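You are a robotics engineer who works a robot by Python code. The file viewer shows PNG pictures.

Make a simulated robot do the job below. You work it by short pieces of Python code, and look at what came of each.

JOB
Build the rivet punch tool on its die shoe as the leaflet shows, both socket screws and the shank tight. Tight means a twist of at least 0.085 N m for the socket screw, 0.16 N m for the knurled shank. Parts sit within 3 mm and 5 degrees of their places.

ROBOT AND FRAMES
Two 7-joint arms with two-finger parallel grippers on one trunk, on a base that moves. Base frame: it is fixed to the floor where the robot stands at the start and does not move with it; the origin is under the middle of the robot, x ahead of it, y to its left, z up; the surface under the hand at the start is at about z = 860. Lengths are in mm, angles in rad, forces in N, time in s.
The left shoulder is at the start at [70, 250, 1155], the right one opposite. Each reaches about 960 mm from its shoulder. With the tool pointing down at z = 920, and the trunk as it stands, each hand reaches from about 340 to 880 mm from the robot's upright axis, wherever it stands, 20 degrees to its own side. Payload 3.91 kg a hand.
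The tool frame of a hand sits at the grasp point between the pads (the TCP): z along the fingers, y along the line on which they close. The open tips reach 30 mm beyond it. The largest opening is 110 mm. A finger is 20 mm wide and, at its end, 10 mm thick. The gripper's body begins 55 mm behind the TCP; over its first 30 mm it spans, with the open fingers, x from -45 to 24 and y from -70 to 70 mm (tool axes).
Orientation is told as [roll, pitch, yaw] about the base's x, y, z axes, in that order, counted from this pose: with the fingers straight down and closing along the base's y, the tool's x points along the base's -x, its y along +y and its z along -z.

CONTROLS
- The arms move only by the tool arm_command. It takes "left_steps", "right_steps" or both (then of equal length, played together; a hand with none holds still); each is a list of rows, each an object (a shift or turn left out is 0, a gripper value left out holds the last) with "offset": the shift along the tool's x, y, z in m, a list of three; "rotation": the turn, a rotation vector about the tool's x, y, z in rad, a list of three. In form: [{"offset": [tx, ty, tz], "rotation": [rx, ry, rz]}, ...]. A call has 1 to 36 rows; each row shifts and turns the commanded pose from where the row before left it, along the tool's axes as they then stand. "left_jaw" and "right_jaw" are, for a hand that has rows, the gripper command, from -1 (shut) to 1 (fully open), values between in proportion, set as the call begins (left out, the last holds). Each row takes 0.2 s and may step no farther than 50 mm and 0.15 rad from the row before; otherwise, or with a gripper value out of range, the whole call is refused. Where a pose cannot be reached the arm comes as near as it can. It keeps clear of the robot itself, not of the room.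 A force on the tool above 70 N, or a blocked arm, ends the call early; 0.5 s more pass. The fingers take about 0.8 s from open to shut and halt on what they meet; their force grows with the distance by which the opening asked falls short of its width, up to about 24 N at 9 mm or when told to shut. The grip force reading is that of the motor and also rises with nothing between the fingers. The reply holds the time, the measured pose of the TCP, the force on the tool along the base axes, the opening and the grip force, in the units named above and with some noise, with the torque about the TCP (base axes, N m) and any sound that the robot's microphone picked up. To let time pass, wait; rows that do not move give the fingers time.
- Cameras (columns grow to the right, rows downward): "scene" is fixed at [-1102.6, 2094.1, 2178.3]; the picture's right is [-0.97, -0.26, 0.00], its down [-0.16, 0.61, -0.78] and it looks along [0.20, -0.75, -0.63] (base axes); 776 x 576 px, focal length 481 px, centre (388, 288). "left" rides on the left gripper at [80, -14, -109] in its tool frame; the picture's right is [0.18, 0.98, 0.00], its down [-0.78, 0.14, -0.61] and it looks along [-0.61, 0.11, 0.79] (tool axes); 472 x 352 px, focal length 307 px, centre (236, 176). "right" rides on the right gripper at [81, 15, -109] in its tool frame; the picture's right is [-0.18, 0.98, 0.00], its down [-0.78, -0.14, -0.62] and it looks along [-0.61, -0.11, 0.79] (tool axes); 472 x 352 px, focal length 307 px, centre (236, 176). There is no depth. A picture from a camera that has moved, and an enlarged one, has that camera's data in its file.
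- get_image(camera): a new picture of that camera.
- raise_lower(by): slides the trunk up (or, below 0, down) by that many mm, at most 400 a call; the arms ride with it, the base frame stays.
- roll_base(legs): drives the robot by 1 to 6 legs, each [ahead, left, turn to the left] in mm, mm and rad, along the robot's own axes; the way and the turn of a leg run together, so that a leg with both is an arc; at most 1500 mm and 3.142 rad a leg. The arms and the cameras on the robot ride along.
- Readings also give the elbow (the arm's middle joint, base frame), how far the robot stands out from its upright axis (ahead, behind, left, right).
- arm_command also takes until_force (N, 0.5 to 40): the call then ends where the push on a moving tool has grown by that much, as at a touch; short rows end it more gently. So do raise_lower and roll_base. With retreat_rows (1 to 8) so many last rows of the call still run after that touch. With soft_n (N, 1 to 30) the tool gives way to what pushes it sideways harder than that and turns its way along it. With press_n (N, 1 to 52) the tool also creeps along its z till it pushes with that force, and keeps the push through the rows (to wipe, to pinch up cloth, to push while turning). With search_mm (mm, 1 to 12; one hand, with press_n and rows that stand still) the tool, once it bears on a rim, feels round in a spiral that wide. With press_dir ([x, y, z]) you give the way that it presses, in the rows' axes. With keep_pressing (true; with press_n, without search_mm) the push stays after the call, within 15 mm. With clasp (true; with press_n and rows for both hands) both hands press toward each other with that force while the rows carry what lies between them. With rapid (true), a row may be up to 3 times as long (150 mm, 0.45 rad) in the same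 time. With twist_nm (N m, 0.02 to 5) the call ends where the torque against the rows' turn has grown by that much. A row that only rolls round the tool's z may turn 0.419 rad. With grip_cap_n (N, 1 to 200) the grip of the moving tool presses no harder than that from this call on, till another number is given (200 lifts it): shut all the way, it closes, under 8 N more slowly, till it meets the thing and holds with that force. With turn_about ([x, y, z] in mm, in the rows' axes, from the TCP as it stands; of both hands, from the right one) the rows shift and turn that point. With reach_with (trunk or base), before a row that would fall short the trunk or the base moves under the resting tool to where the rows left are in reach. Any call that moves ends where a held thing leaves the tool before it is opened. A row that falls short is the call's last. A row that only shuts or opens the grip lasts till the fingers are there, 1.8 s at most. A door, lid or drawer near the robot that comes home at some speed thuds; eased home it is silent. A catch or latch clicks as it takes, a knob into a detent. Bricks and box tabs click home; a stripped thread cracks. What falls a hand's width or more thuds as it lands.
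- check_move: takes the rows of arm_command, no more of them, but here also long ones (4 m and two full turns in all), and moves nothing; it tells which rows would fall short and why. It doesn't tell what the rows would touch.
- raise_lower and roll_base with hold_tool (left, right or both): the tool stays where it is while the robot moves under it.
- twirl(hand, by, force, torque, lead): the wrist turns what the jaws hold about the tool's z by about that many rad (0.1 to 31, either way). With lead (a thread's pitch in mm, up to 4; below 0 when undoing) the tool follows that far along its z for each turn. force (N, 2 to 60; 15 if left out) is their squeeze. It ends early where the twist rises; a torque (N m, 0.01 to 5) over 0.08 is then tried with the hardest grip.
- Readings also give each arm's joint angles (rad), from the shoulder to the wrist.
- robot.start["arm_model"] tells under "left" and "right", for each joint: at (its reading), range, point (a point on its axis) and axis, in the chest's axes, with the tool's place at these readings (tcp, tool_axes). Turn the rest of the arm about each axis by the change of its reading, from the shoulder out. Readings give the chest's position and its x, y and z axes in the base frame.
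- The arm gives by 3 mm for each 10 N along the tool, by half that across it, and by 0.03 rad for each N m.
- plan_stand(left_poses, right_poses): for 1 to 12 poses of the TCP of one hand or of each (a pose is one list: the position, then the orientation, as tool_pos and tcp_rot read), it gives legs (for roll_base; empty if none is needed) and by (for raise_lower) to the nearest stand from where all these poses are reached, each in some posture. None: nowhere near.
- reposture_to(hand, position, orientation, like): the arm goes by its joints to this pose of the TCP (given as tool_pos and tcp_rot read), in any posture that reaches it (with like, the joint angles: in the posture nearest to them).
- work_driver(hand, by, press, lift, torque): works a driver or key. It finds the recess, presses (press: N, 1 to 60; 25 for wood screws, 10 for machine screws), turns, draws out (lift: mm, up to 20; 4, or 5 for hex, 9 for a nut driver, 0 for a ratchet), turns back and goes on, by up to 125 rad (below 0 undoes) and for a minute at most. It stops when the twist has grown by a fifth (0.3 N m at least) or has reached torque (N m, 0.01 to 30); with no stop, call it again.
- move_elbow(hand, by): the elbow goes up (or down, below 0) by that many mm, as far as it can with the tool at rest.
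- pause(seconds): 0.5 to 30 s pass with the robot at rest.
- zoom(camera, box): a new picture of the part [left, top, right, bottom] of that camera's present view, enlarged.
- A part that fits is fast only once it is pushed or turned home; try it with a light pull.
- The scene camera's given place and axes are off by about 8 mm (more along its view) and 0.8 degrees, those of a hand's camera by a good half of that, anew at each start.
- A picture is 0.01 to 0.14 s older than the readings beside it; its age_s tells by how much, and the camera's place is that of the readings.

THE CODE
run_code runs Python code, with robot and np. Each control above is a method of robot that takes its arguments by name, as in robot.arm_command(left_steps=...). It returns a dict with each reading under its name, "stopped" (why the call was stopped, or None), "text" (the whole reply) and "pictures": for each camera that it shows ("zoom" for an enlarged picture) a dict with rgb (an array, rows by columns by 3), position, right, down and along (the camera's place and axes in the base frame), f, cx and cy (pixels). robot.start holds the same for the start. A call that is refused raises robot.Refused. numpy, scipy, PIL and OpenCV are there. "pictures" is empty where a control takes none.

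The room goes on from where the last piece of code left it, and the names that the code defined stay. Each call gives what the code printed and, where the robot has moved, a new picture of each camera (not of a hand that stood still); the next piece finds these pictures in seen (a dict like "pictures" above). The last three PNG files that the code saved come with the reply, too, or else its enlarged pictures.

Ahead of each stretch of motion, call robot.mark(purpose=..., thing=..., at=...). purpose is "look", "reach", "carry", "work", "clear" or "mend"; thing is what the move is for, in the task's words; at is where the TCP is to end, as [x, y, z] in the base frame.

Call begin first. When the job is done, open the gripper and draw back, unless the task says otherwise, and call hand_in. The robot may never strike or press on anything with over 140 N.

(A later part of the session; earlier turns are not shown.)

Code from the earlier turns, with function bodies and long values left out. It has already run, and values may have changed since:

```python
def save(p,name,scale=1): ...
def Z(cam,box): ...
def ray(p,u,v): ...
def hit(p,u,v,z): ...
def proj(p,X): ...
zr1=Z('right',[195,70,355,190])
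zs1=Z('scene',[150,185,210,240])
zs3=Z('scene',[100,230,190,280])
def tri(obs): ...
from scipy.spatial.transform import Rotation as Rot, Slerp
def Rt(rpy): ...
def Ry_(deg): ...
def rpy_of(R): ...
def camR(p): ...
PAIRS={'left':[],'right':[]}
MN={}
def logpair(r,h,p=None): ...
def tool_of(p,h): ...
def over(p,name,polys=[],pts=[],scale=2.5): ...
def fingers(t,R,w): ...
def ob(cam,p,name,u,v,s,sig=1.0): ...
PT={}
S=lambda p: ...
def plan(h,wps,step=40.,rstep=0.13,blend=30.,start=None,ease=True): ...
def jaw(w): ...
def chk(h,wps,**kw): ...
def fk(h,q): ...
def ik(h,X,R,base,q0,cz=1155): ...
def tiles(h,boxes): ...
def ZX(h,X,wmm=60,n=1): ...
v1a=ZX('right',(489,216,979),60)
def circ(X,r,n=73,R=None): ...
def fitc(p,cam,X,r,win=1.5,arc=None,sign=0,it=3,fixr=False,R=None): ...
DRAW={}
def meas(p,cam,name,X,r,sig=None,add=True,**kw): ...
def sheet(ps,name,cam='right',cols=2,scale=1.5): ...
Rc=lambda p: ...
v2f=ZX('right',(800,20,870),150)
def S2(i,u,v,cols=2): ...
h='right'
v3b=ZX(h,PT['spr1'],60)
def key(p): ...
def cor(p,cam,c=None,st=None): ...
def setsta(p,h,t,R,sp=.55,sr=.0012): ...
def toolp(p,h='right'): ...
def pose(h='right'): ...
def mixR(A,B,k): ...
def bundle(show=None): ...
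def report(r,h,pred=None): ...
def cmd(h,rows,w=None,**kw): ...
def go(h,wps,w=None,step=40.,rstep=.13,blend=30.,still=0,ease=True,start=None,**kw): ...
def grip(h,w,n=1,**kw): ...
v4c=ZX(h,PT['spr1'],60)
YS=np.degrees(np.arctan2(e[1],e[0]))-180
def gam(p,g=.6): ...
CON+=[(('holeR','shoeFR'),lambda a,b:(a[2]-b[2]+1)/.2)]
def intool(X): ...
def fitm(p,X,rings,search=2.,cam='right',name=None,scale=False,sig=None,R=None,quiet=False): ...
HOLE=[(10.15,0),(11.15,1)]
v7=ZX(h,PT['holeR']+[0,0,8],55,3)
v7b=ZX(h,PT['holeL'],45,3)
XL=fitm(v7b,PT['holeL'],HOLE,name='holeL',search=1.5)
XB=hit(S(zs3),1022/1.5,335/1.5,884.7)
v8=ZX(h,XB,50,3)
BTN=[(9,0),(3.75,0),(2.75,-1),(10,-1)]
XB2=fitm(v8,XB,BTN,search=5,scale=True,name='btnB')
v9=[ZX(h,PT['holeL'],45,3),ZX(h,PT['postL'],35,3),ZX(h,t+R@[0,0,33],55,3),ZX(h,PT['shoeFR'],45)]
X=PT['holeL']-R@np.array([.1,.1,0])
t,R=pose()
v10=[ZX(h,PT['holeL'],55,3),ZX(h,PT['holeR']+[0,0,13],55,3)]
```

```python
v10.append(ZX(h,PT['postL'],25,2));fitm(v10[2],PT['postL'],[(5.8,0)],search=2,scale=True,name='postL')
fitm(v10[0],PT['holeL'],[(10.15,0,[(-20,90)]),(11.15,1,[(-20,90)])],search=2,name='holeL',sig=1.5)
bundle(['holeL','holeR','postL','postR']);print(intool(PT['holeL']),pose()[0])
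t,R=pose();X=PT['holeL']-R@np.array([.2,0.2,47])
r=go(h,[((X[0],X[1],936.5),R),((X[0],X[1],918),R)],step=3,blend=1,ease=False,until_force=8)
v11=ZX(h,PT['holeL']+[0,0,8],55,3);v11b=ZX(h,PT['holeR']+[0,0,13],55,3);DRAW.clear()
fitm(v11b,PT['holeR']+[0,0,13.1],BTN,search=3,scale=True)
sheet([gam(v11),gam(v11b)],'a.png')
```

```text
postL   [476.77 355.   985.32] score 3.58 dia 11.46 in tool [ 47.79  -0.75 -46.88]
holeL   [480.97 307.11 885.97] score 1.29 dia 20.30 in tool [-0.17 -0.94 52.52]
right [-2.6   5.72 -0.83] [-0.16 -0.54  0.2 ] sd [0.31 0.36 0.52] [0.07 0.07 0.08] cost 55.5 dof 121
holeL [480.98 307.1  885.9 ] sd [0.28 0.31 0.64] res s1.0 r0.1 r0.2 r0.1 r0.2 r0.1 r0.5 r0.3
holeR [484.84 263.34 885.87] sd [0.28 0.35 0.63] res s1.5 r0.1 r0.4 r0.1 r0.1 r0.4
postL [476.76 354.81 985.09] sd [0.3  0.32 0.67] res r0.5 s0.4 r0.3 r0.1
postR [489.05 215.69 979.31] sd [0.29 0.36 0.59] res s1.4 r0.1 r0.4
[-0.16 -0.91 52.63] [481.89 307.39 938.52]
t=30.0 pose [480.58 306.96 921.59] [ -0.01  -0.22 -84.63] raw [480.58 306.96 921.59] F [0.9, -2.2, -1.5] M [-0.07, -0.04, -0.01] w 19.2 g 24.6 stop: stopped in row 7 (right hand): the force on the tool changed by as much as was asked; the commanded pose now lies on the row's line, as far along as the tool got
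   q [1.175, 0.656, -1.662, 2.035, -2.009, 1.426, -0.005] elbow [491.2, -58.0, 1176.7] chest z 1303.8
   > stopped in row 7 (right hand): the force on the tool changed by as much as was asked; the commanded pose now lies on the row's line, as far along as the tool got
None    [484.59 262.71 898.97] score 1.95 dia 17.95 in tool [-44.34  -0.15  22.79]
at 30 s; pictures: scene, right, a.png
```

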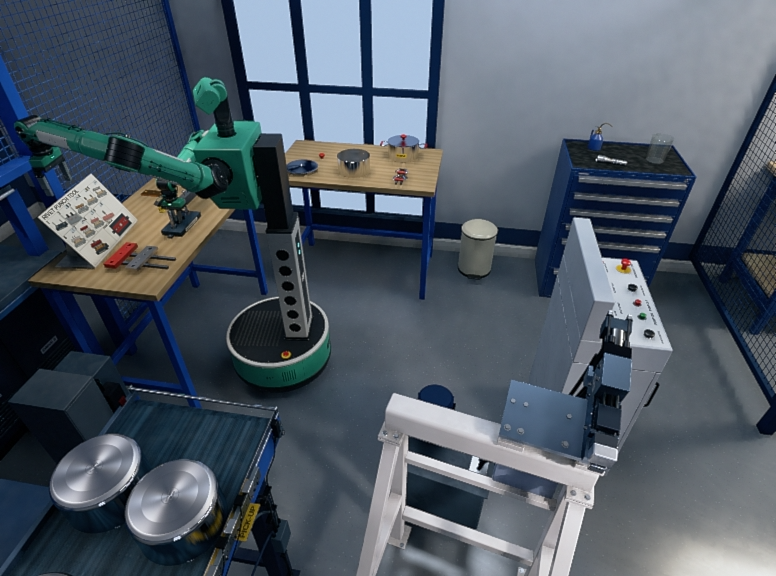

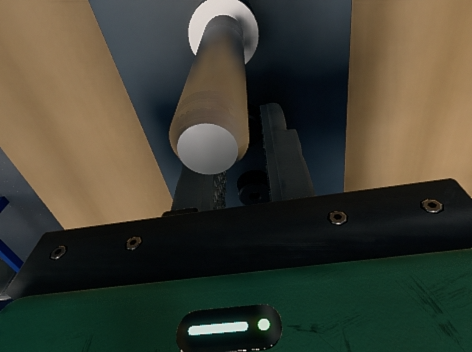

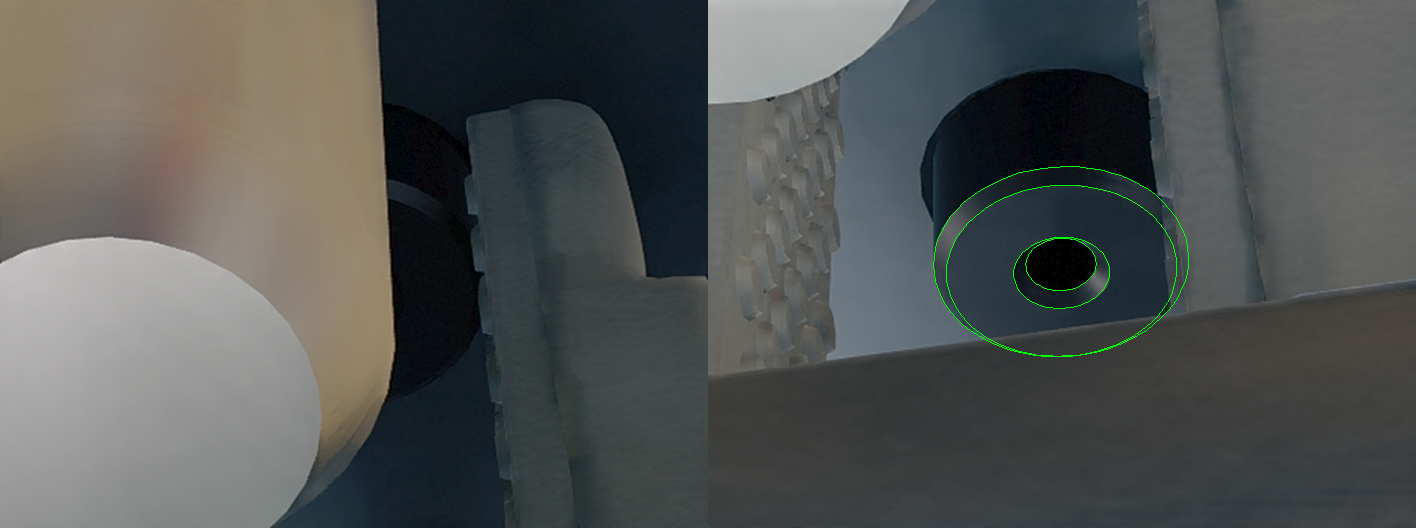

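```python
BF=hit(S(zs1),51/1.5,109/1.5,PT['brownN'][2]);BC=(BF+PT['brownN'])/2;e=BF-PT['brownN'];YB=np.degrees(np.arctan2(e[1],e[0]))-180;print(BF,PT['brownN'],BC,YB)
robot.mark(purpose='clear',thing='second die button',at=[481,307,1010])
r=grip(h,40)
robot.mark(purpose='reach',thing='brown stripper plate',at=[float(BC[0]),float(BC[1]),892])
t,R=pose()
r=go(h,[((t[0],t[1],1020),Ry_(YS)),((540,285,1035),Ry_(YS-10)),((BC[0],BC[1],1030),Ry_(YB)),((BC[0],BC[1],965),Ry_(YB))],w=78,blend=35,still=1)
DRAW.clear();u=e/np.linalg.norm(e)
v12=[ZX(h,BC-70*u,45,2),ZX(h,BC-22*u,35,2),ZX(h,BC+22*u,35,2),ZX(h,BC-20*u,220)]
sheet([gam(p) for p in v12],'a.png')
save(ZX('scene',[484,285,900],130),'b.png',1.2)
```

```text
[883.2   28.28 869.51] [743.73  16.48 869.51] [813.47  22.38 869.51] -175.1645678331034
t=30.6 pose [479.84 307.98 921.44] [ -0.08   0.01 -84.63] raw [479.23 308.82 921.31] F [0.1, -0.3, 0.3] M [0.0, 0.02, -0.02] w 40.0 g 0.0 stop: None
   q [1.173, 0.656, -1.658, 2.035, -2.007, 1.419, -0.007] elbow [491.8, -58.2, 1177.1] chest z 1303.9
t=35.3 pose [812.49  21.59 964.34] [  -0.19    0.17 -175.5 ] raw [812.12  21.3  964.09] F [0.6, 1.0, 0.0] M [-0.01, -0.01, -0.01] w 78.0 g 0.1 stop: None
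   q [1.262, 0.841, -1.419, 1.061, -1.71, 1.395, 0.372] elbow [470.9, -122.5, 1222.4] chest z 1304.1
at 35 s; pictures: scene, right, a.png, b.png
```

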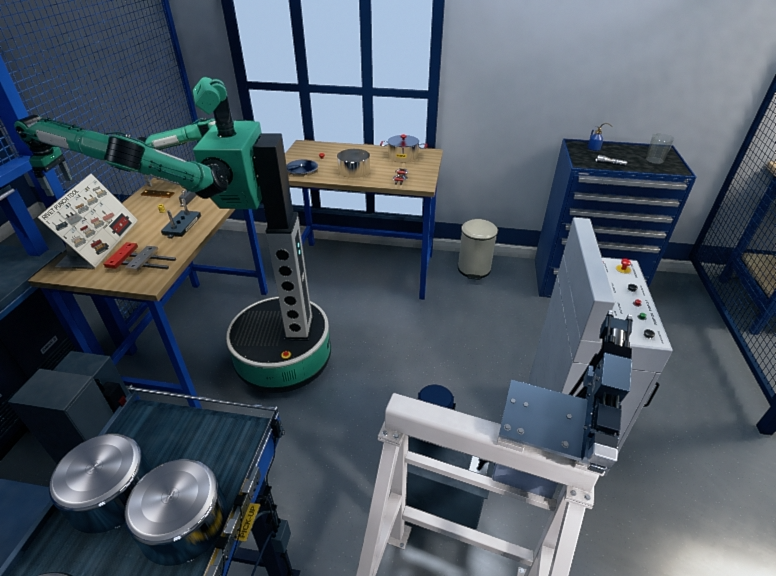

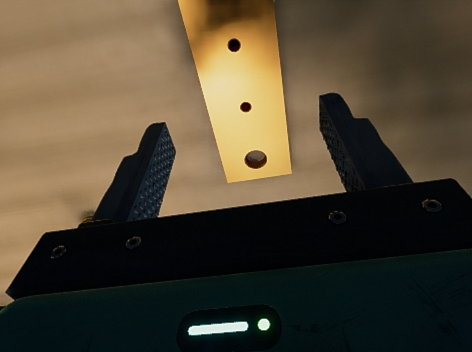

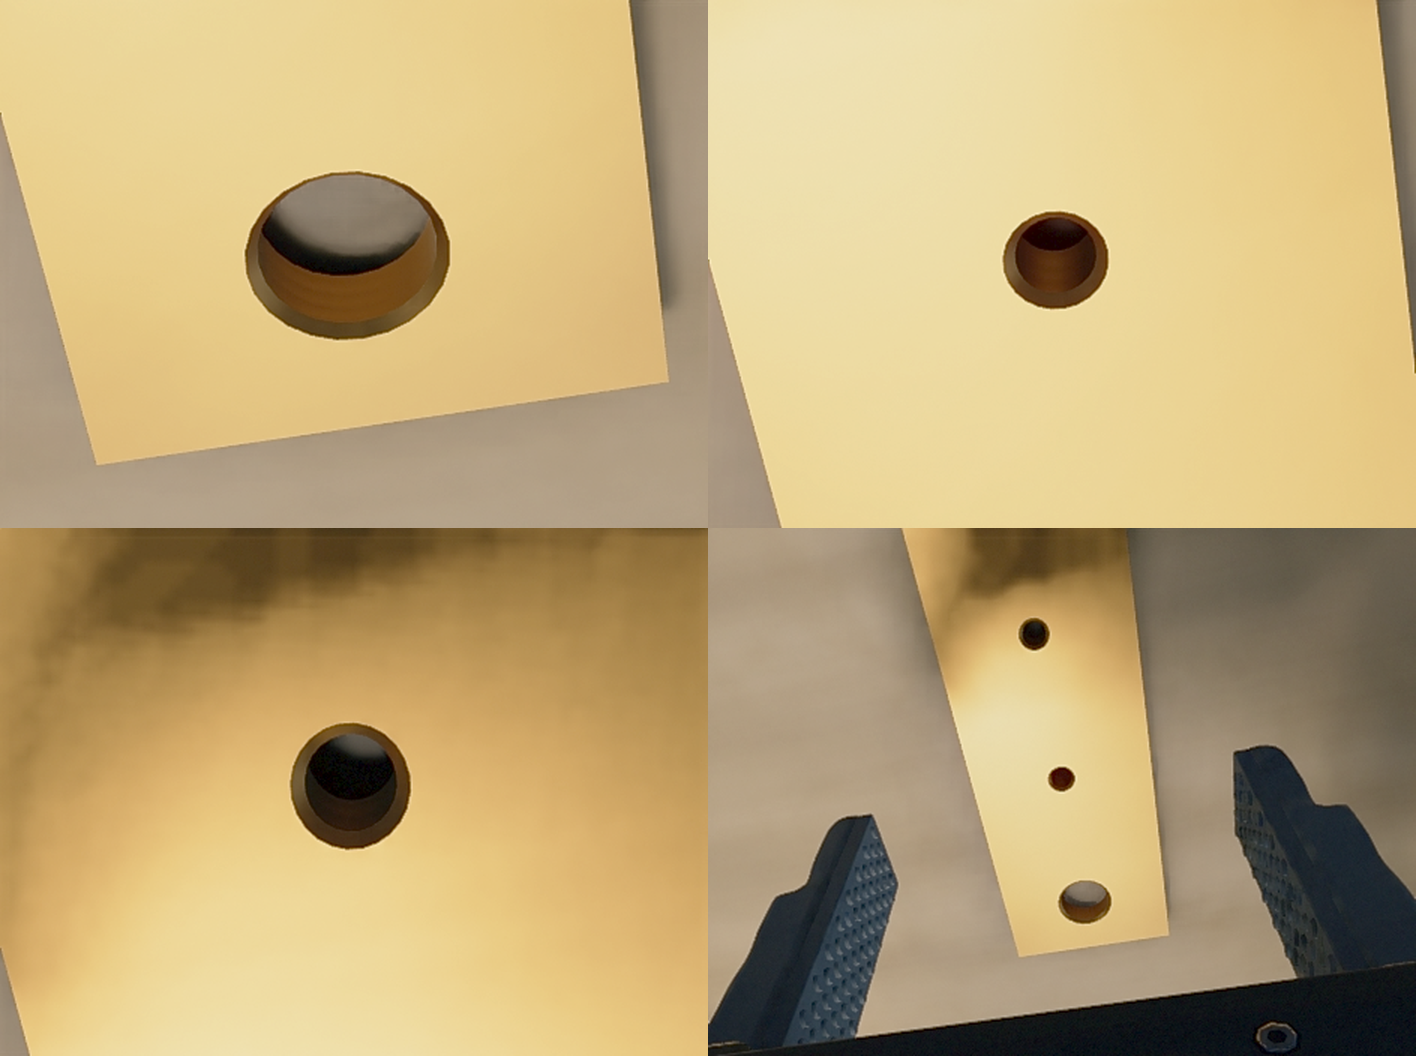

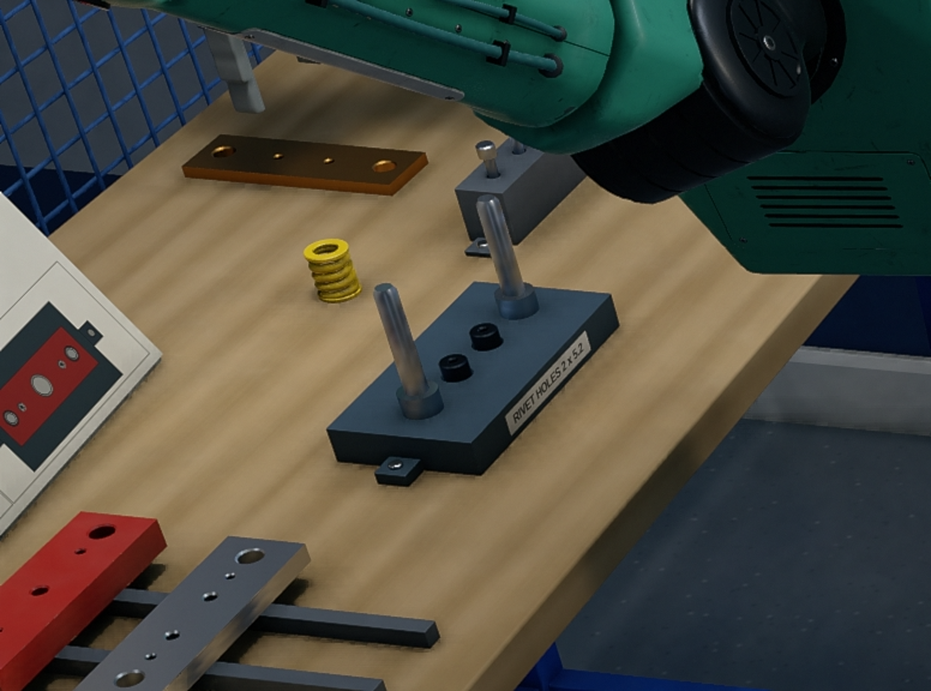

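```python
BIG=[(9.35,0),(8.35,-1)];SM=[(4.1,0),(3.1,-1)]
DRAW.clear()
fitm(v12[0],BC-70*u,BIG[:1],search=3,scale=True,name='brownN');fitm(v12[1],BC-22*u,SM[:1],search=3,scale=True,name='brownn');fitm(v12[2],BC+22*u,SM[:1],search=3,scale=True,name='brownf')
fitm(v2f,BC-70*u,BIG,search=2,scale=True,name='brownN');fitm(v2f,BC-22*u,SM,search=2,scale=True,name='brownn');fitm(zr1,BC-70*u,BIG,search=2,scale=True,name='brownN')
ob('scene',zs1,'brownn',282,129,1.5);ob('scene',zs1,'brownf',171,119,1.5)
ob(h,v12[0],'brownNR',669,382,1.5);ob(h,v12[0],'brownNL',97,465,1.5);ob(h,v2f,'brownNR',147,20,2);ob(h,v2f,'brownNL',478,10,2)
CON+=[(('brownN','brownn','brownf','brownNR','brownNL'),lambda a,b,c,d,e:np.r_[a[2]-b[2],a[2]-c[2],a[2]-d[2],a[2]-e[2]]/.1)]
bundle(['brownN','brownn','brownf','brownNR','brownNL','holeL','holeR','postL','postR'])
print('width',np.linalg.norm(PT['brownNR']-PT['brownNL']),np.linalg.norm(PT['brownN']-PT['brownn']),np.linalg.norm(PT['brownf']-PT['brownn']))
for dz in (1,8,9,10): fitm(v12[0],PT['brownN']-[0,0,dz],[(8.25,0,[(130,240)])],search=1.5)
BC=(PT['brownn']+PT['brownf'])/2;e=PT['brownf']-PT['brownN'];YB=np.degrees(np.arctan2(e[1],e[0]))-180;print(BC,YB,pose()[0],np.degrees(rpy_of(pose()[1])))
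e=PT['postL']-PT['postR'];YS=np.degrees(np.arctan2(e[1],e[0]))-180;print('shoe yaw',YS,np.linalg.norm(e[:2]))
print(np.mean([a for a,b in PAIRS[h]],0),np.std([a for a,b in PAIRS[h]],0));A=np.array([np.degrees(Rot.from_matrix(b@MN[h][1].T).as_rotvec()) for a,b in PAIRS[h]]);print(A.mean(0),A.std(0))
sheet([v12[0],v2f],'a.png')
```

```text
brownN  [744.51  16.8  869.51] score 3.86 dia 18.80 in tool [-68.42  -0.24  94.63]
brownn  [792.1   20.78 869.51] score 4.07 dia 8.53 in tool [-20.66  -0.47  94.77]
brownf  [835.74  24.43 869.51] score 4.05 dia 8.59 in tool [23.13 -0.68 94.9 ]
brownN  [743.51  16.58 869.51] score 2.64 dia 18.83 in tool [-215.02 -420.56  382.93]
brownn  [791.3   20.32 869.51] score 2.98 dia 8.38 in tool [-262.38 -427.91  382.85]
brownN  [743.67  16.85 869.51] score 2.20 dia 18.93 in tool [-322.41   58.57  381.9 ]
right [-2.58  5.75 -0.89] [-0.16 -0.53  0.18] sd [0.3  0.34 0.5 ] [0.06 0.06 0.07] cost 59.5 dof 133
brownN [744.    16.71 869.36] sd [0.4  0.36 0.6 ] res s0.5 r0.3 r0.4 r0.3
brownNL [721.77  42.85 869.34] sd [0.43 0.38 0.6 ] res r0.1 r0.4
brownNR [726.42 -12.81 869.36] sd [0.45 0.4  0.6 ] res r0.2 r0.3
brownf [835.42  24.34 869.36] sd [0.42 0.41 0.6 ] res r0.1 s0.5
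brownn [791.7   20.65 869.39] sd [0.4  0.39 0.61] res r0.4 r0.7 s0.3
holeL [481.05 307.1  885.84] sd [0.26 0.28 0.59] res s1.1 r0.1 r0.2 r0.1 r0.2 r0.1 r0.4 r0.4
holeR [484.94 263.34 885.81] sd [0.25 0.3  0.58] res s1.6 r0.1 r0.4 r0.1 r0.1 r0.5
postL [476.8  354.83 985.06] sd [0.29 0.29 0.65] res r0.5 s0.5 r0.3 r0.1
postR [489.16 215.68 979.27] sd [0.25 0.3  0.56] res s1.3 r0.1 r0.4
width 55.860577166714755 47.86162660261841 43.87812919280967
None    [741.92  16.55 868.36] score 3.43 dia 16.50 in tool [-70.79  -0.21  95.95]
None    [744.61  16.64 861.36] score 3.04 dia 16.50 in tool [-68.12  -0.07 102.96]
None    [743.89  16.66 860.36] score 3.04 dia 16.50 in tool [-68.84  -0.14 103.96]
None    [743.16  16.69 859.36] score 3.04 dia 16.50 in tool [-69.57  -0.22 104.95]
[813.56  22.5  869.38] -175.22505526614125 [812.28  21.53 964.5 ] [  -0.19    0.15 -175.51]
shoe yaw -84.92360853561807 139.6943166395226
[  81.58   14.51 -108.54] [0.68 1.01 0.64]
[-0.01 -0.06  0.02] [0.09 0.08 0.08]
at 35 s; pictures: a.png
```

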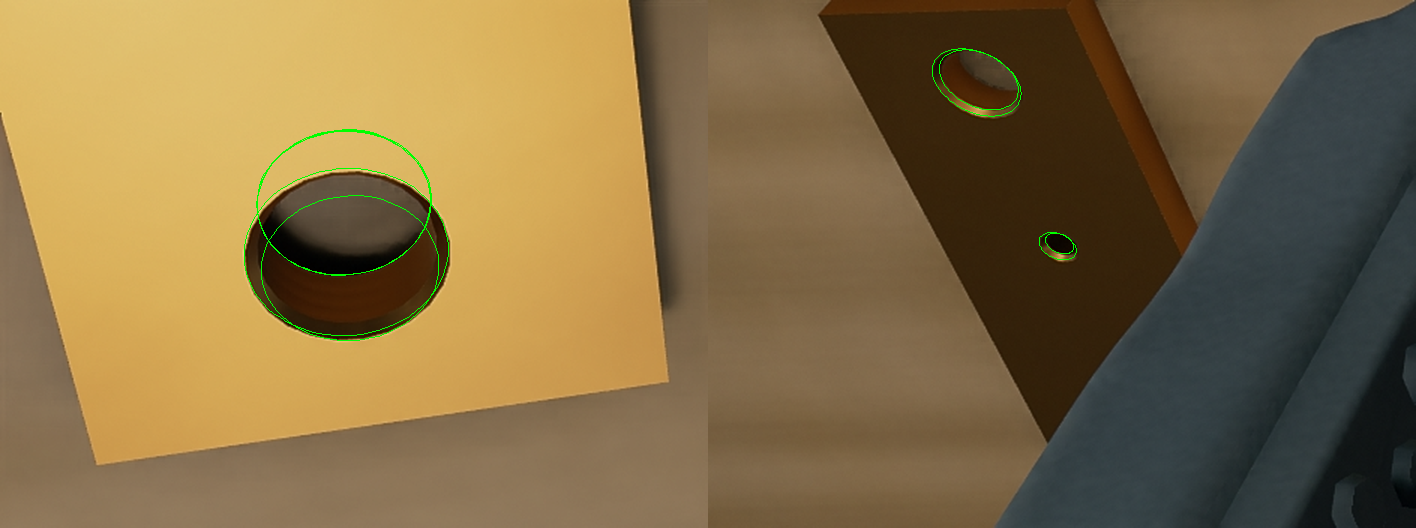

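```python
r=go(h,[((BC[0],BC[1],892.3),Ry_(YB))],w=68,step=22,still=1)
DRAW.clear();v13=[ZX(h,PT['brownn'],30),ZX(h,PT['brownf'],30)]
a=fitm(v13[0],PT['brownn'],SM,search=3,scale=True);b=fitm(v13[1],PT['brownf'],SM,search=3,scale=True)
c=intool((a+b)/2);print('centre in tool',c)
if np.linalg.norm(c[:2])<2 and abs(r['right_force'][2])<3:
    r=grip(h,0)
    t,R=pose();SC=(PT['postL']+PT['postR'])/2
    robot.mark(purpose='carry',thing='brown stripper plate',at=[float(SC[0]),float(SC[1]),936])
    r=go(h,[((t[0],t[1],1040),Ry_(YB)),((SC[0],SC[1],1060),Ry_(YS)),((SC[0],SC[1],1030),Ry_(YS))],step=32,rstep=.11,blend=60,still=2)
    t,R=pose()
    v14=[ZX(h,t+R@[-22,0,22],30),ZX(h,t+R@[22,0,22],30)]
    a=fitm(v14[0],t+R@(c+[-22,0,0]),SM,search=3,scale=True);b=fitm(v14[1],t+R@(c+[22,0,0]),SM,search=3,scale=True)
    sheet(v13+v14,'a.png')
    save(ZX('scene',[484,285,950],130),'b.png',1.2)
```

```text
t=36.9 pose [813.21  22.33 892.63] [  -0.01   -0.11 -175.26] raw [813.08  22.27 892.74] F [-0.3, -0.5, 0.1] M [-0.04, 0.0, -0.02] w 68.1 g 0.2 stop: None
   q [1.173, 0.77, -1.429, 0.934, -1.721, 1.292, 0.316] elbow [476.6, -99.9, 1191.6] chest z 1304.1
None    [792.13  20.65 869.39] score 3.31 dia 8.59 in tool [-21.1   -0.07  23.28]
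None    [835.44  24.23 869.36] score 2.81 dia 8.64 in tool [22.36 -0.05 23.22]
centre in tool [ 0.63 -0.06 23.25]
t=37.7 pose [813.28  22.38 892.47] [  -0.03   -0.15 -175.26] raw [813.36  22.42 892.29] F [-1.3, 0.0, 0.8] M [-0.03, -0.07, -0.03] w 55.6 g 24.2 stop: None
   q [1.173, 0.766, -1.429, 0.929, -1.719, 1.292, 0.312] elbow [476.9, -98.0, 1190.4] chest z 1304.1
t=42.5 pose [ 481.88  284.78 1029.19] [  0.14  -0.03 -84.99] raw [ 481.46  284.59 1028.89] F [0.0, -0.2, -8.0] M [-0.05, 0.02, -0.02] w 55.6 g 23.9 stop: None
   q [1.312, 0.745, -1.529, 2.18, -1.808, 1.569, 0.007] elbow [489.1, -89.3, 1225.0] chest z 1304.2
None    [ 484.12  263.12 1005.96] score 2.29 dia 8.74 in tool [-21.76   0.29  23.25]
None    [ 480.33  306.49 1005.93] score 2.48 dia 8.72 in tool [21.78  0.29 23.25]
at 43 s; pictures: scene, right, a.png, b.png
```

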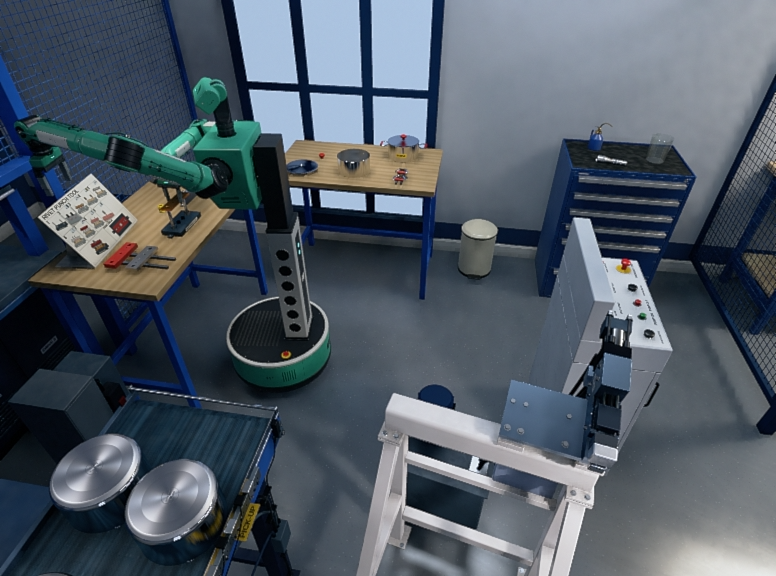

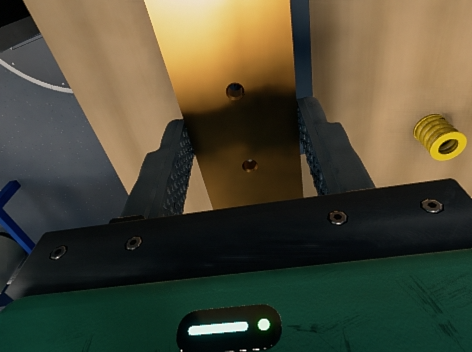

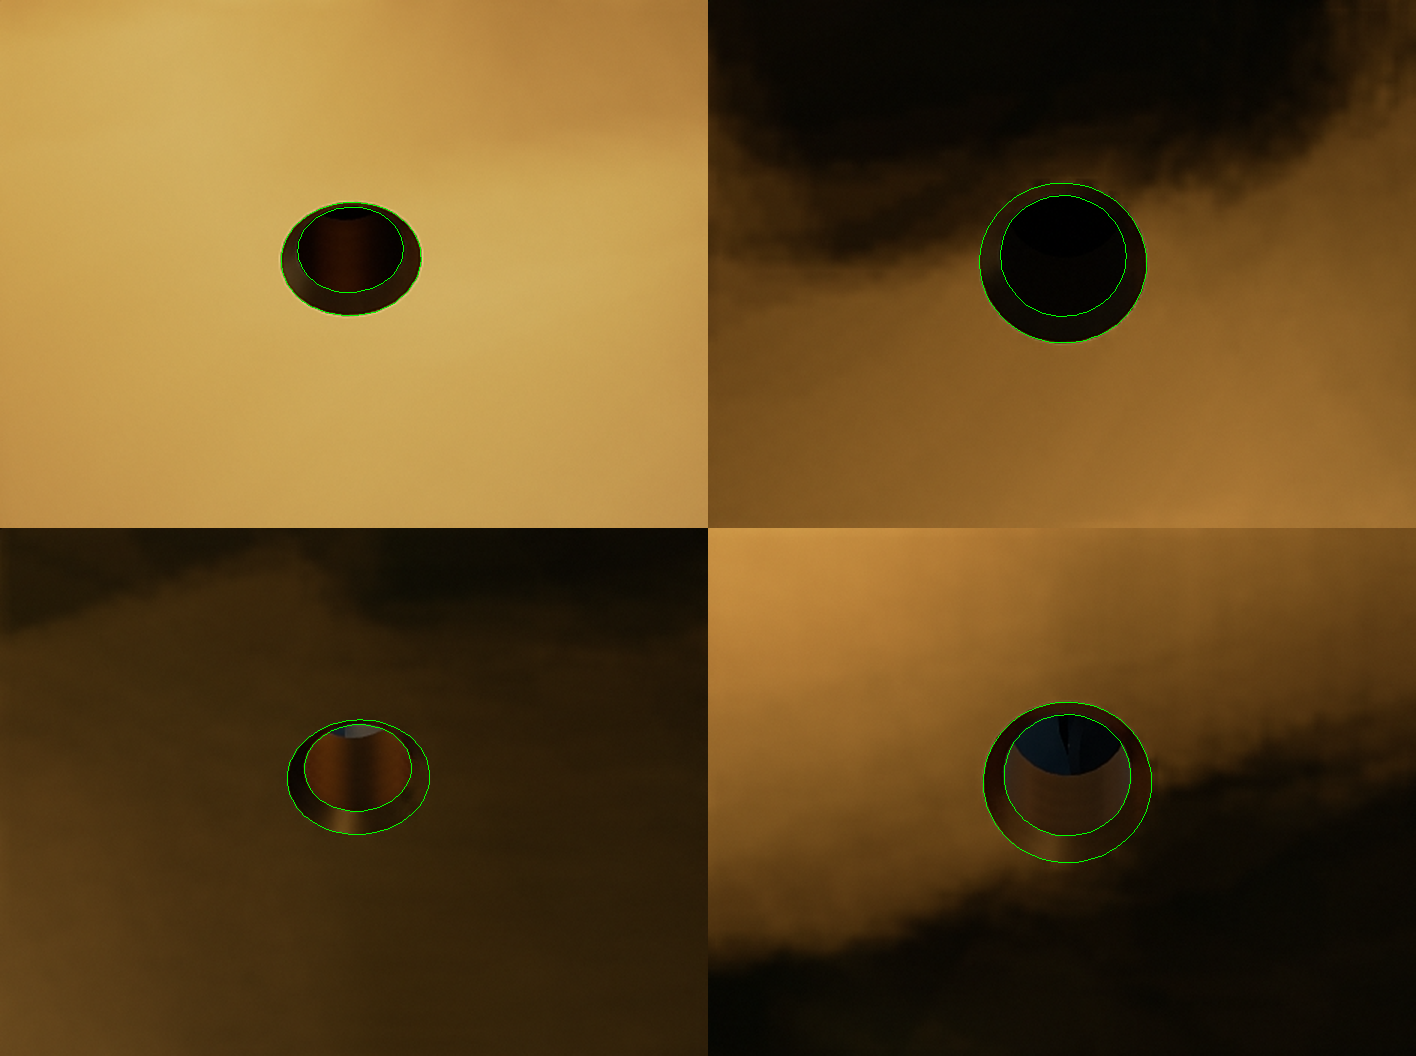

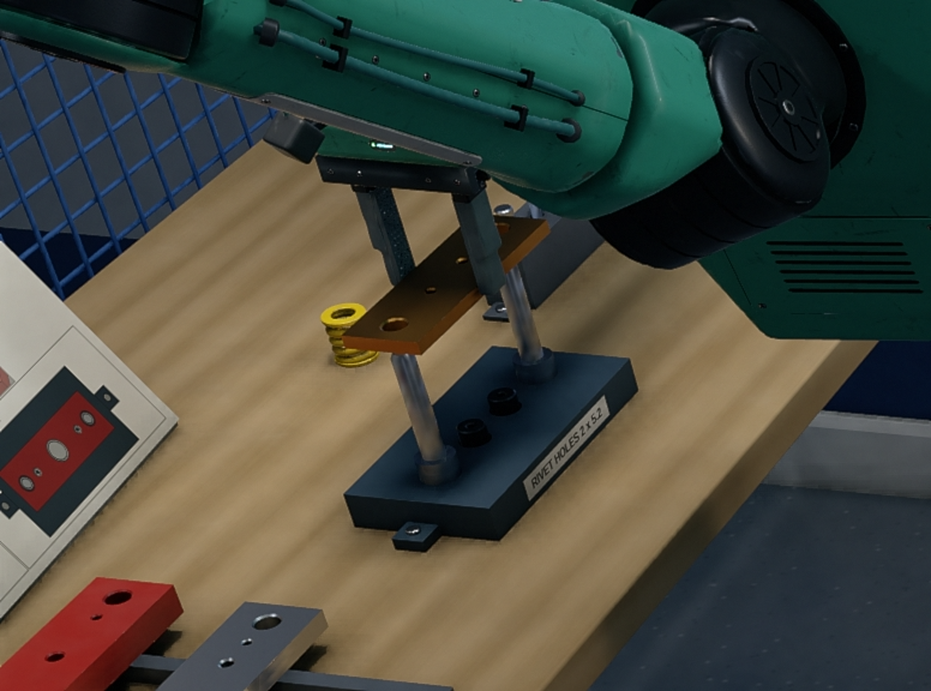

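```python
SPR=[(15.25,0),(16.25,-1),(9.5,0),(8.5,-1)]
DRAW.clear()
for p in (v3b,v4c): fitm(p,PT['spr1'],SPR,search=1.5,scale=True,name='spr1')
v14s=ZX(h,PT['spr1'],50,2);fitm(v14s,PT['spr1'],SPR,search=3,scale=True,name='spr1')
bundle(['spr1','postL','postR']);SC=(PT['postL']+PT['postR'])/2;print(pose()[0],SC)
R=Ry_(YS);X=SC-R@np.array([0,.3,0])
r=go(h,[((X[0],X[1],1021),R),((X[0],X[1],928),R)],step=5,blend=3,ease=False,until_force=10)
t,R=pose()
v15=[ZX(h,t+R@[-22,0,22],30),ZX(h,t+R@[22,0,22],30)]
a=fitm(v15[0],t+R@(c+[-22,0,0]),SM,search=3,scale=True);b=fitm(v15[1],t+R@(c+[22,0,0]),SM,search=3,scale=True)
save(ZX('scene',[484,285,930],130),'b.png',1.2)
```

```text
spr1    [669.69 186.32 896.3 ] score 2.59 dia 30.37 in tool [  8.01 -99.78  69.96]
spr1    [669.61 186.25 896.3 ] score 2.53 dia 30.42 in tool [  6.78 -97.43  10.51]
spr1    [670.93 185.86 896.3 ] score 2.57 dia 30.42 in tool [-114.98  179.37  133.38]
right [-2.56  5.73 -0.76] [-0.16 -0.54  0.17] sd [0.3  0.34 0.49] [0.06 0.06 0.06] cost 61.6 dof 135
postL [476.86 354.78 985.05] sd [0.28 0.28 0.64] res r0.4 s0.4 r0.3 r0.1
postR [489.21 215.68 979.28] sd [0.25 0.29 0.56] res s1.3 r0.1 r0.4
spr1 [669.82 186.39 896.49] sd [0.33 0.41 0.59] res s1.0 l0.7 s0.4 r0.0 r0.0 r0.1
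[ 481.51  284.81 1028.9 ] [483.04 285.23 982.16]
t=47.3 pose [482.53 285.22 936.39] [  0.01  -0.06 -84.93] raw [482.53 285.22 936.39] F [-1.4, 2.2, -7.3] M [0.04, 0.05, 0.03] w 55.6 g 23.6 stop: stopped in row 21 (right hand): the force on the tool changed by as much as was asked; the commanded pose now lies on the row's line, as far along as the tool got
   q [1.182, 0.724, -1.634, 2.082, -1.988, 1.438, -0.031] elbow [479.7, -84.1, 1185.6] chest z 1304.6
   > stopped in row 21 (right hand): the force on the tool changed by as much as was asked; the commanded pose now lies on the row's line, as far along as the tool got
None    [484.73 263.52 913.17] score 2.75 dia 8.67 in tool [-21.79   0.27  23.25]
None    [480.9  306.63 913.12] score 1.83 dia 8.11 in tool [21.49  0.27 23.25]
at 47 s; pictures: scene, right, b.png
```

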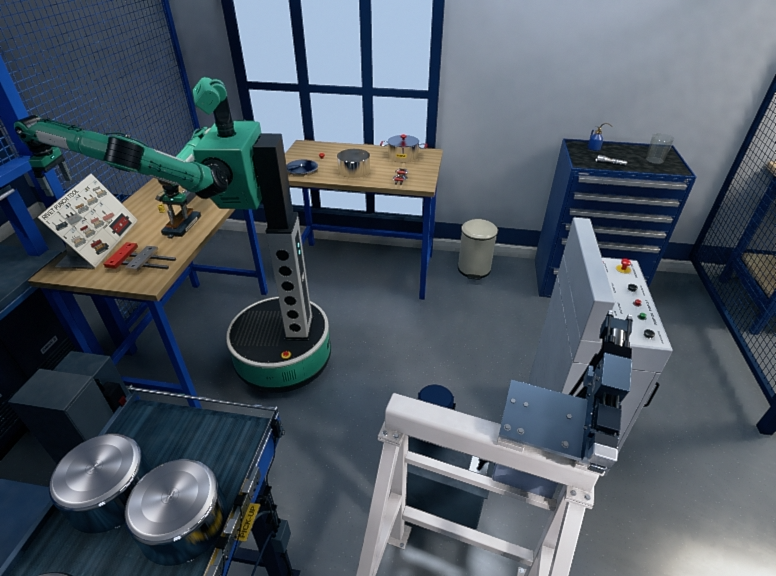

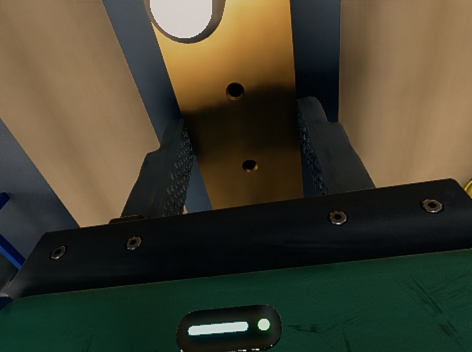

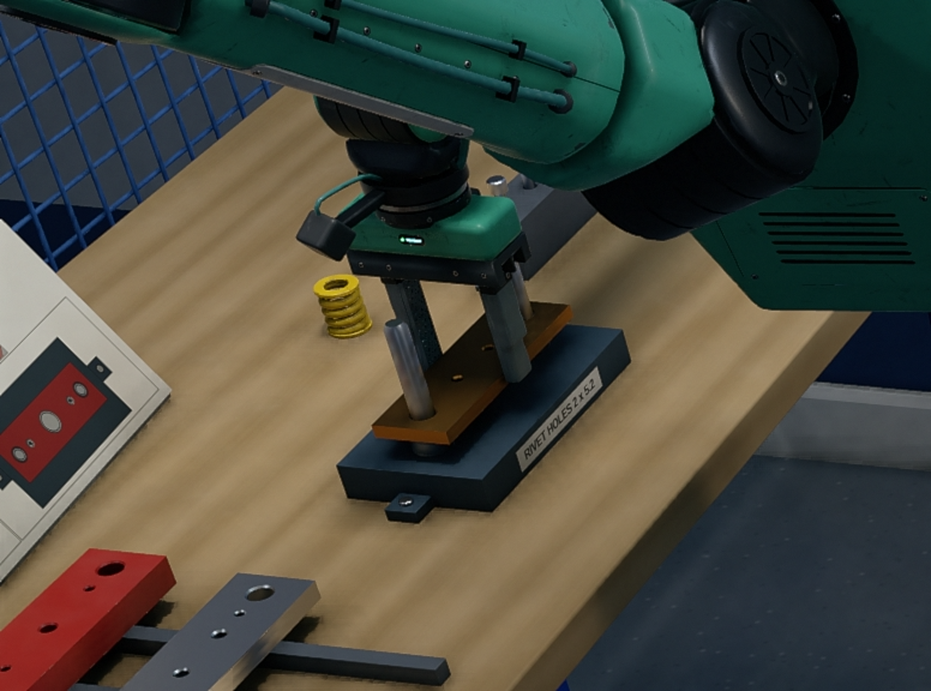

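```python
for z in (901,903,905): fitm(v1a,[*PT['postR'][:2],z],[(14,0,[(100,250)])],search=2,scale=True)
robot.mark(purpose='clear',thing='brown stripper plate',at=[483,285,990])
r=grip(h,72)
X=PT['spr1']
robot.mark(purpose='reach',thing='first spring',at=[float(X[0]),float(X[1]),906])
t,R=pose()
r=go(h,[((t[0],t[1],985),Ry_(YS)),((560,t[1],985),Ry_(YS)),((X[0],X[1],985),Ry_(YS)),((X[0],X[1],945),Ry_(YS))],blend=35,still=1)
DRAW.clear();v16=ZX(h,X,55,2);X=fitm(v16,X,SPR,search=3,scale=True,name='spr1');sheet([v16],'a.png')
```

```text
None    [489.77 215.05 901.  ] score 3.68 dia 28.24 in tool [ -13.54 -169.23  351.1 ]
None    [489.21 215.73 903.  ] score 3.68 dia 28.12 in tool [ -13.15 -168.46  349.1 ]
None    [488.65 216.4  905.  ] score 3.69 dia 28.00 in tool [ -12.75 -167.67  347.1 ]
t=48.1 pose [483.66 285.34 936.72] [  0.01  -0.06 -84.95] raw [484.6  285.43 936.99] F [-0.5, -0.6, -0.4] M [-0.02, -0.02, 0.02] w 71.8 g 0.0 stop: None
   q [1.182, 0.724, -1.634, 2.079, -1.986, 1.438, -0.035] elbow [479.7, -84.1, 1185.6] chest z 1304.8
t=50.5 pose [669.64 187.23 945.07] [ -0.08  -0.02 -84.88] raw [669.58 187.54 945.1 ] F [0.1, 0.2, -0.8] M [0.01, 0.0, -0.02] w 71.8 g 0.1 stop: None
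   q [1.253, 0.833, -1.553, 1.634, -1.801, 1.367, -0.604] elbow [470.2, -118.3, 1219.8] chest z 1304.9
spr1    [669.49 185.92 896.49] score 1.96 dia 30.42 in tool [-1.28 -0.2  48.59]
at 50 s; pictures: scene, right, a.png
```

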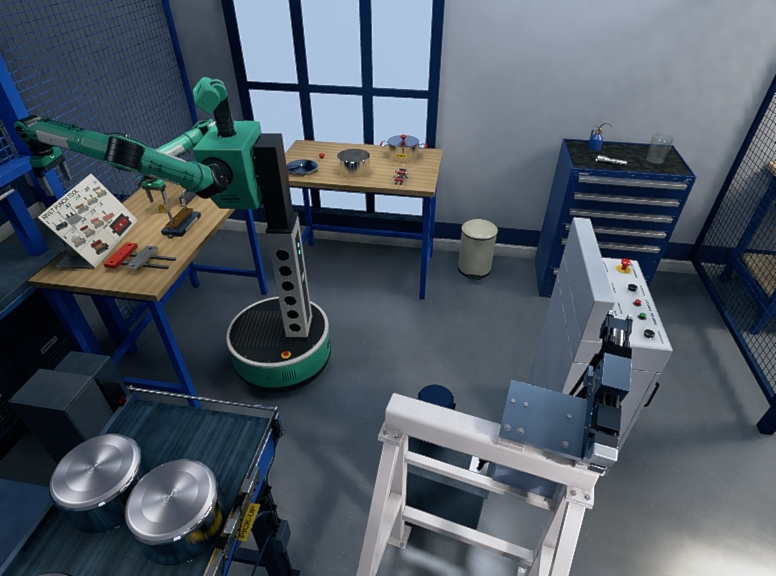

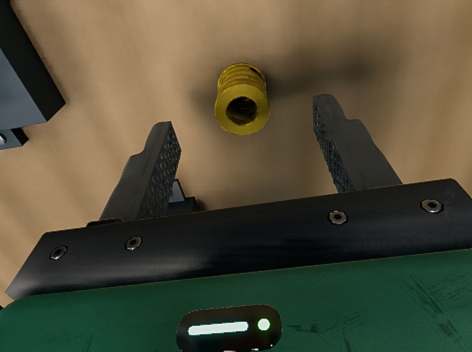

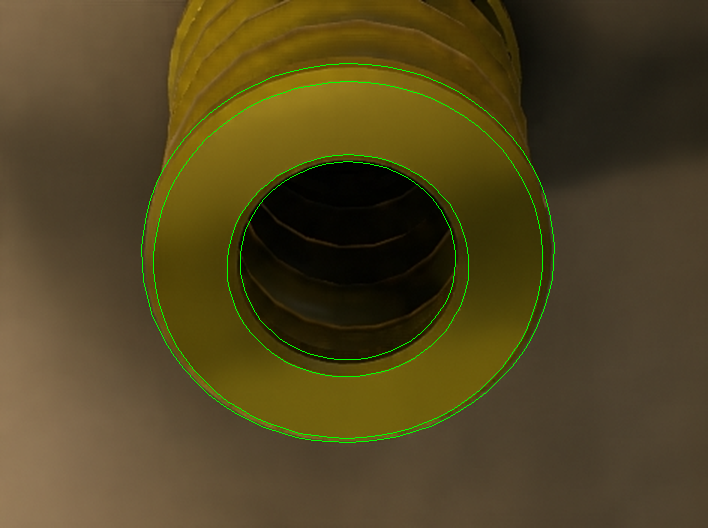

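```python
SPR=[(15.2,0),(16,-.8),(9.45,0),(8.65,-.8)]
r=go(h,[((X[0],X[1],906.5),Ry_(YS))],w=46,step=20)
r=grip(h,0)
t,R=pose();X=PT['postL']
robot.mark(purpose='carry',thing='first spring',at=[float(X[0]),float(X[1]),960])
r=go(h,[((t[0],t[1],1010),Ry_(YS)),((X[0]+50,X[1]-45,1090),Ry_(YS)),((X[0],X[1],1090),Ry_(YS)),((X[0],X[1],1075),Ry_(YS))],blend=60,still=1)
DRAW.clear();t,R=pose();v17=[ZX(h,t+R@[0,0,15],60,2),ZX(h,X,35,2)]
a=fitm(v17[0],t+R@[0,0,10],SPR,search=3,scale=True);fitm(v17[0],t+R@[0,0,45.7],[(16,0,[(40,150)])],search=2);b=fitm(v17[1],X,[(5.8,0)],search=3,scale=True,name='postL');sheet(v17,'a.png')
```

```text
t=51.5 pose [670.01 185.81 906.5 ] [ -0.17  -0.02 -84.92] raw [670.26 185.75 906.49] F [0.0, 0.2, -0.2] M [0.03, 0.01, -0.04] w 45.5 g 0.0 stop: None
   q [1.201, 0.813, -1.571, 1.585, -1.834, 1.309, -0.62] elbow [471.1, -113.2, 1199.1] chest z 1304.9
t=52.1 pose [669.9  185.86 906.37] [ -0.09  -0.06 -84.9 ] raw [669.78 185.92 906.24] F [0.2, -1.3, 3.0] M [-0.01, -0.05, -0.02] w 31.3 g 24.2 stop: None
   q [1.199, 0.813, -1.571, 1.587, -1.84, 1.306, -0.616] elbow [471.1, -113.2, 1199.1] chest z 1304.8
t=55.6 pose [ 476.87  354.3  1074.98] [  0.08   0.03 -84.92] raw [ 476.88  354.11 1074.97] F [-0.4, -0.2, -0.3] M [0.03, 0.0, -0.02] w 31.3 g 24.1 stop: None
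   q [1.41, 0.555, -1.506, 2.096, -1.703, 1.621, 0.106] elbow [525.9, -13.5, 1249.3] chest z 1304.6
None    [ 477.04  355.04 1064.98] score 2.05 dia 30.35 in tool [ 0.72  0.21 10.  ]
None    [ 475.32  352.16 1029.28] score 0.73 dia 32.00 in tool [-2.02 -1.8  45.7 ]
postL   [476.1  355.69 985.05] score 2.25 dia 11.53 in tool [ 1.4  -0.77 89.93]
at 56 s; pictures: scene, right, a.png
```

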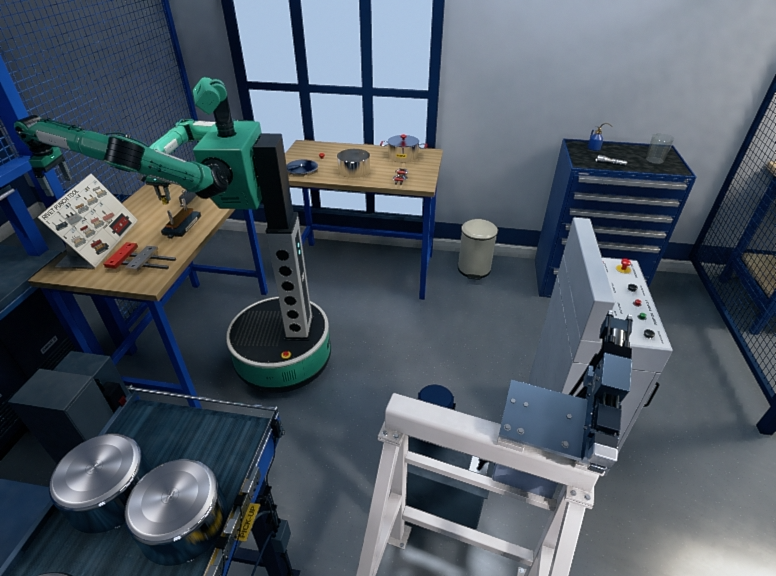

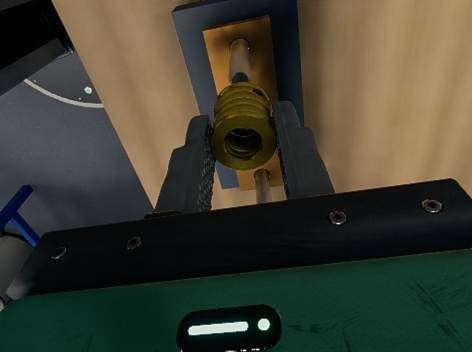

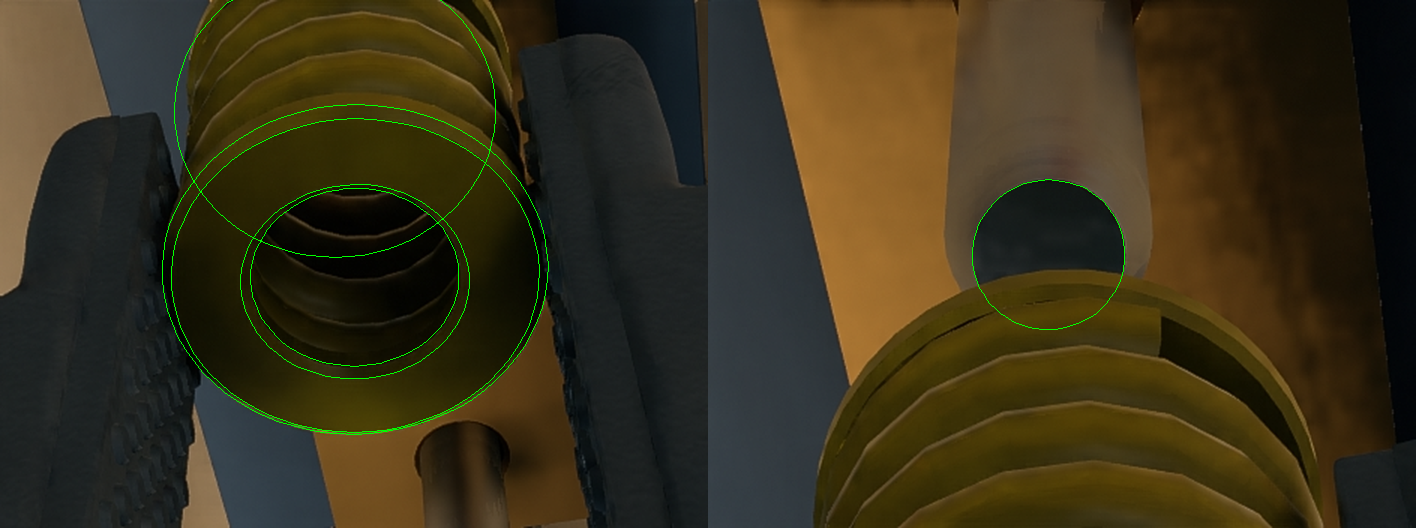

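```python
bb=fitm(v17[1],t+R@[0.7,0.2,45.7],[(16,0,[(40,150)])],search=1.5)
o=intool(bb)*[1,1,0]*.5+intool(a)*[1,1,0]*.5;print(o)
R=Ry_(YS);X=b-R@o
r=go(h,[((X[0],X[1],1037),R)],step=20)
t,_=pose()
r=go(h,[((t[0],t[1],955),R)],step=5,ease=False,until_force=7)
save(ZX('scene',[484,285,930],130),'b.png',1.2)
```

```text
None    [ 477.07  355.57 1029.28] score 2.60 dia 32.00 in tool [ 1.22  0.24 45.7 ]
[0.97 0.23 0.  ]
t=56.6 pose [ 476.79  352.32 1036.87] [  0.04  -0.03 -84.82] raw [ 476.79  352.32 1036.87] F [0.7, 0.0, -0.8] M [0.0, -0.01, 0.01] w 31.3 g 24.6 stop: None
   q [1.353, 0.557, -1.552, 2.082, -1.784, 1.578, 0.096] elbow [519.1, -17.4, 1229.4] chest z 1304.6
t=60.6 pose [476.76 353.79 960.81] [ -0.03  -0.08 -84.93] raw [476.76 353.79 960.81] F [1.3, -0.3, -0.2] M [0.0, 0.0, 0.0] w 31.3 g 24.1 stop: stopped in row 17 (right hand): the force on the tool changed by as much as was asked; the commanded pose now lies on the row's line, as far along as the tool got
   q [1.243, 0.546, -1.63, 2.016, -1.929, 1.487, 0.066] elbow [509.3, -15.7, 1192.1] chest z 1304.5
   > stopped in row 17 (right hand): the force on the tool changed by as much as was asked; the commanded pose now lies on the row's line, as far along as the tool got
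at 61 s; pictures: scene, right, b.png
```

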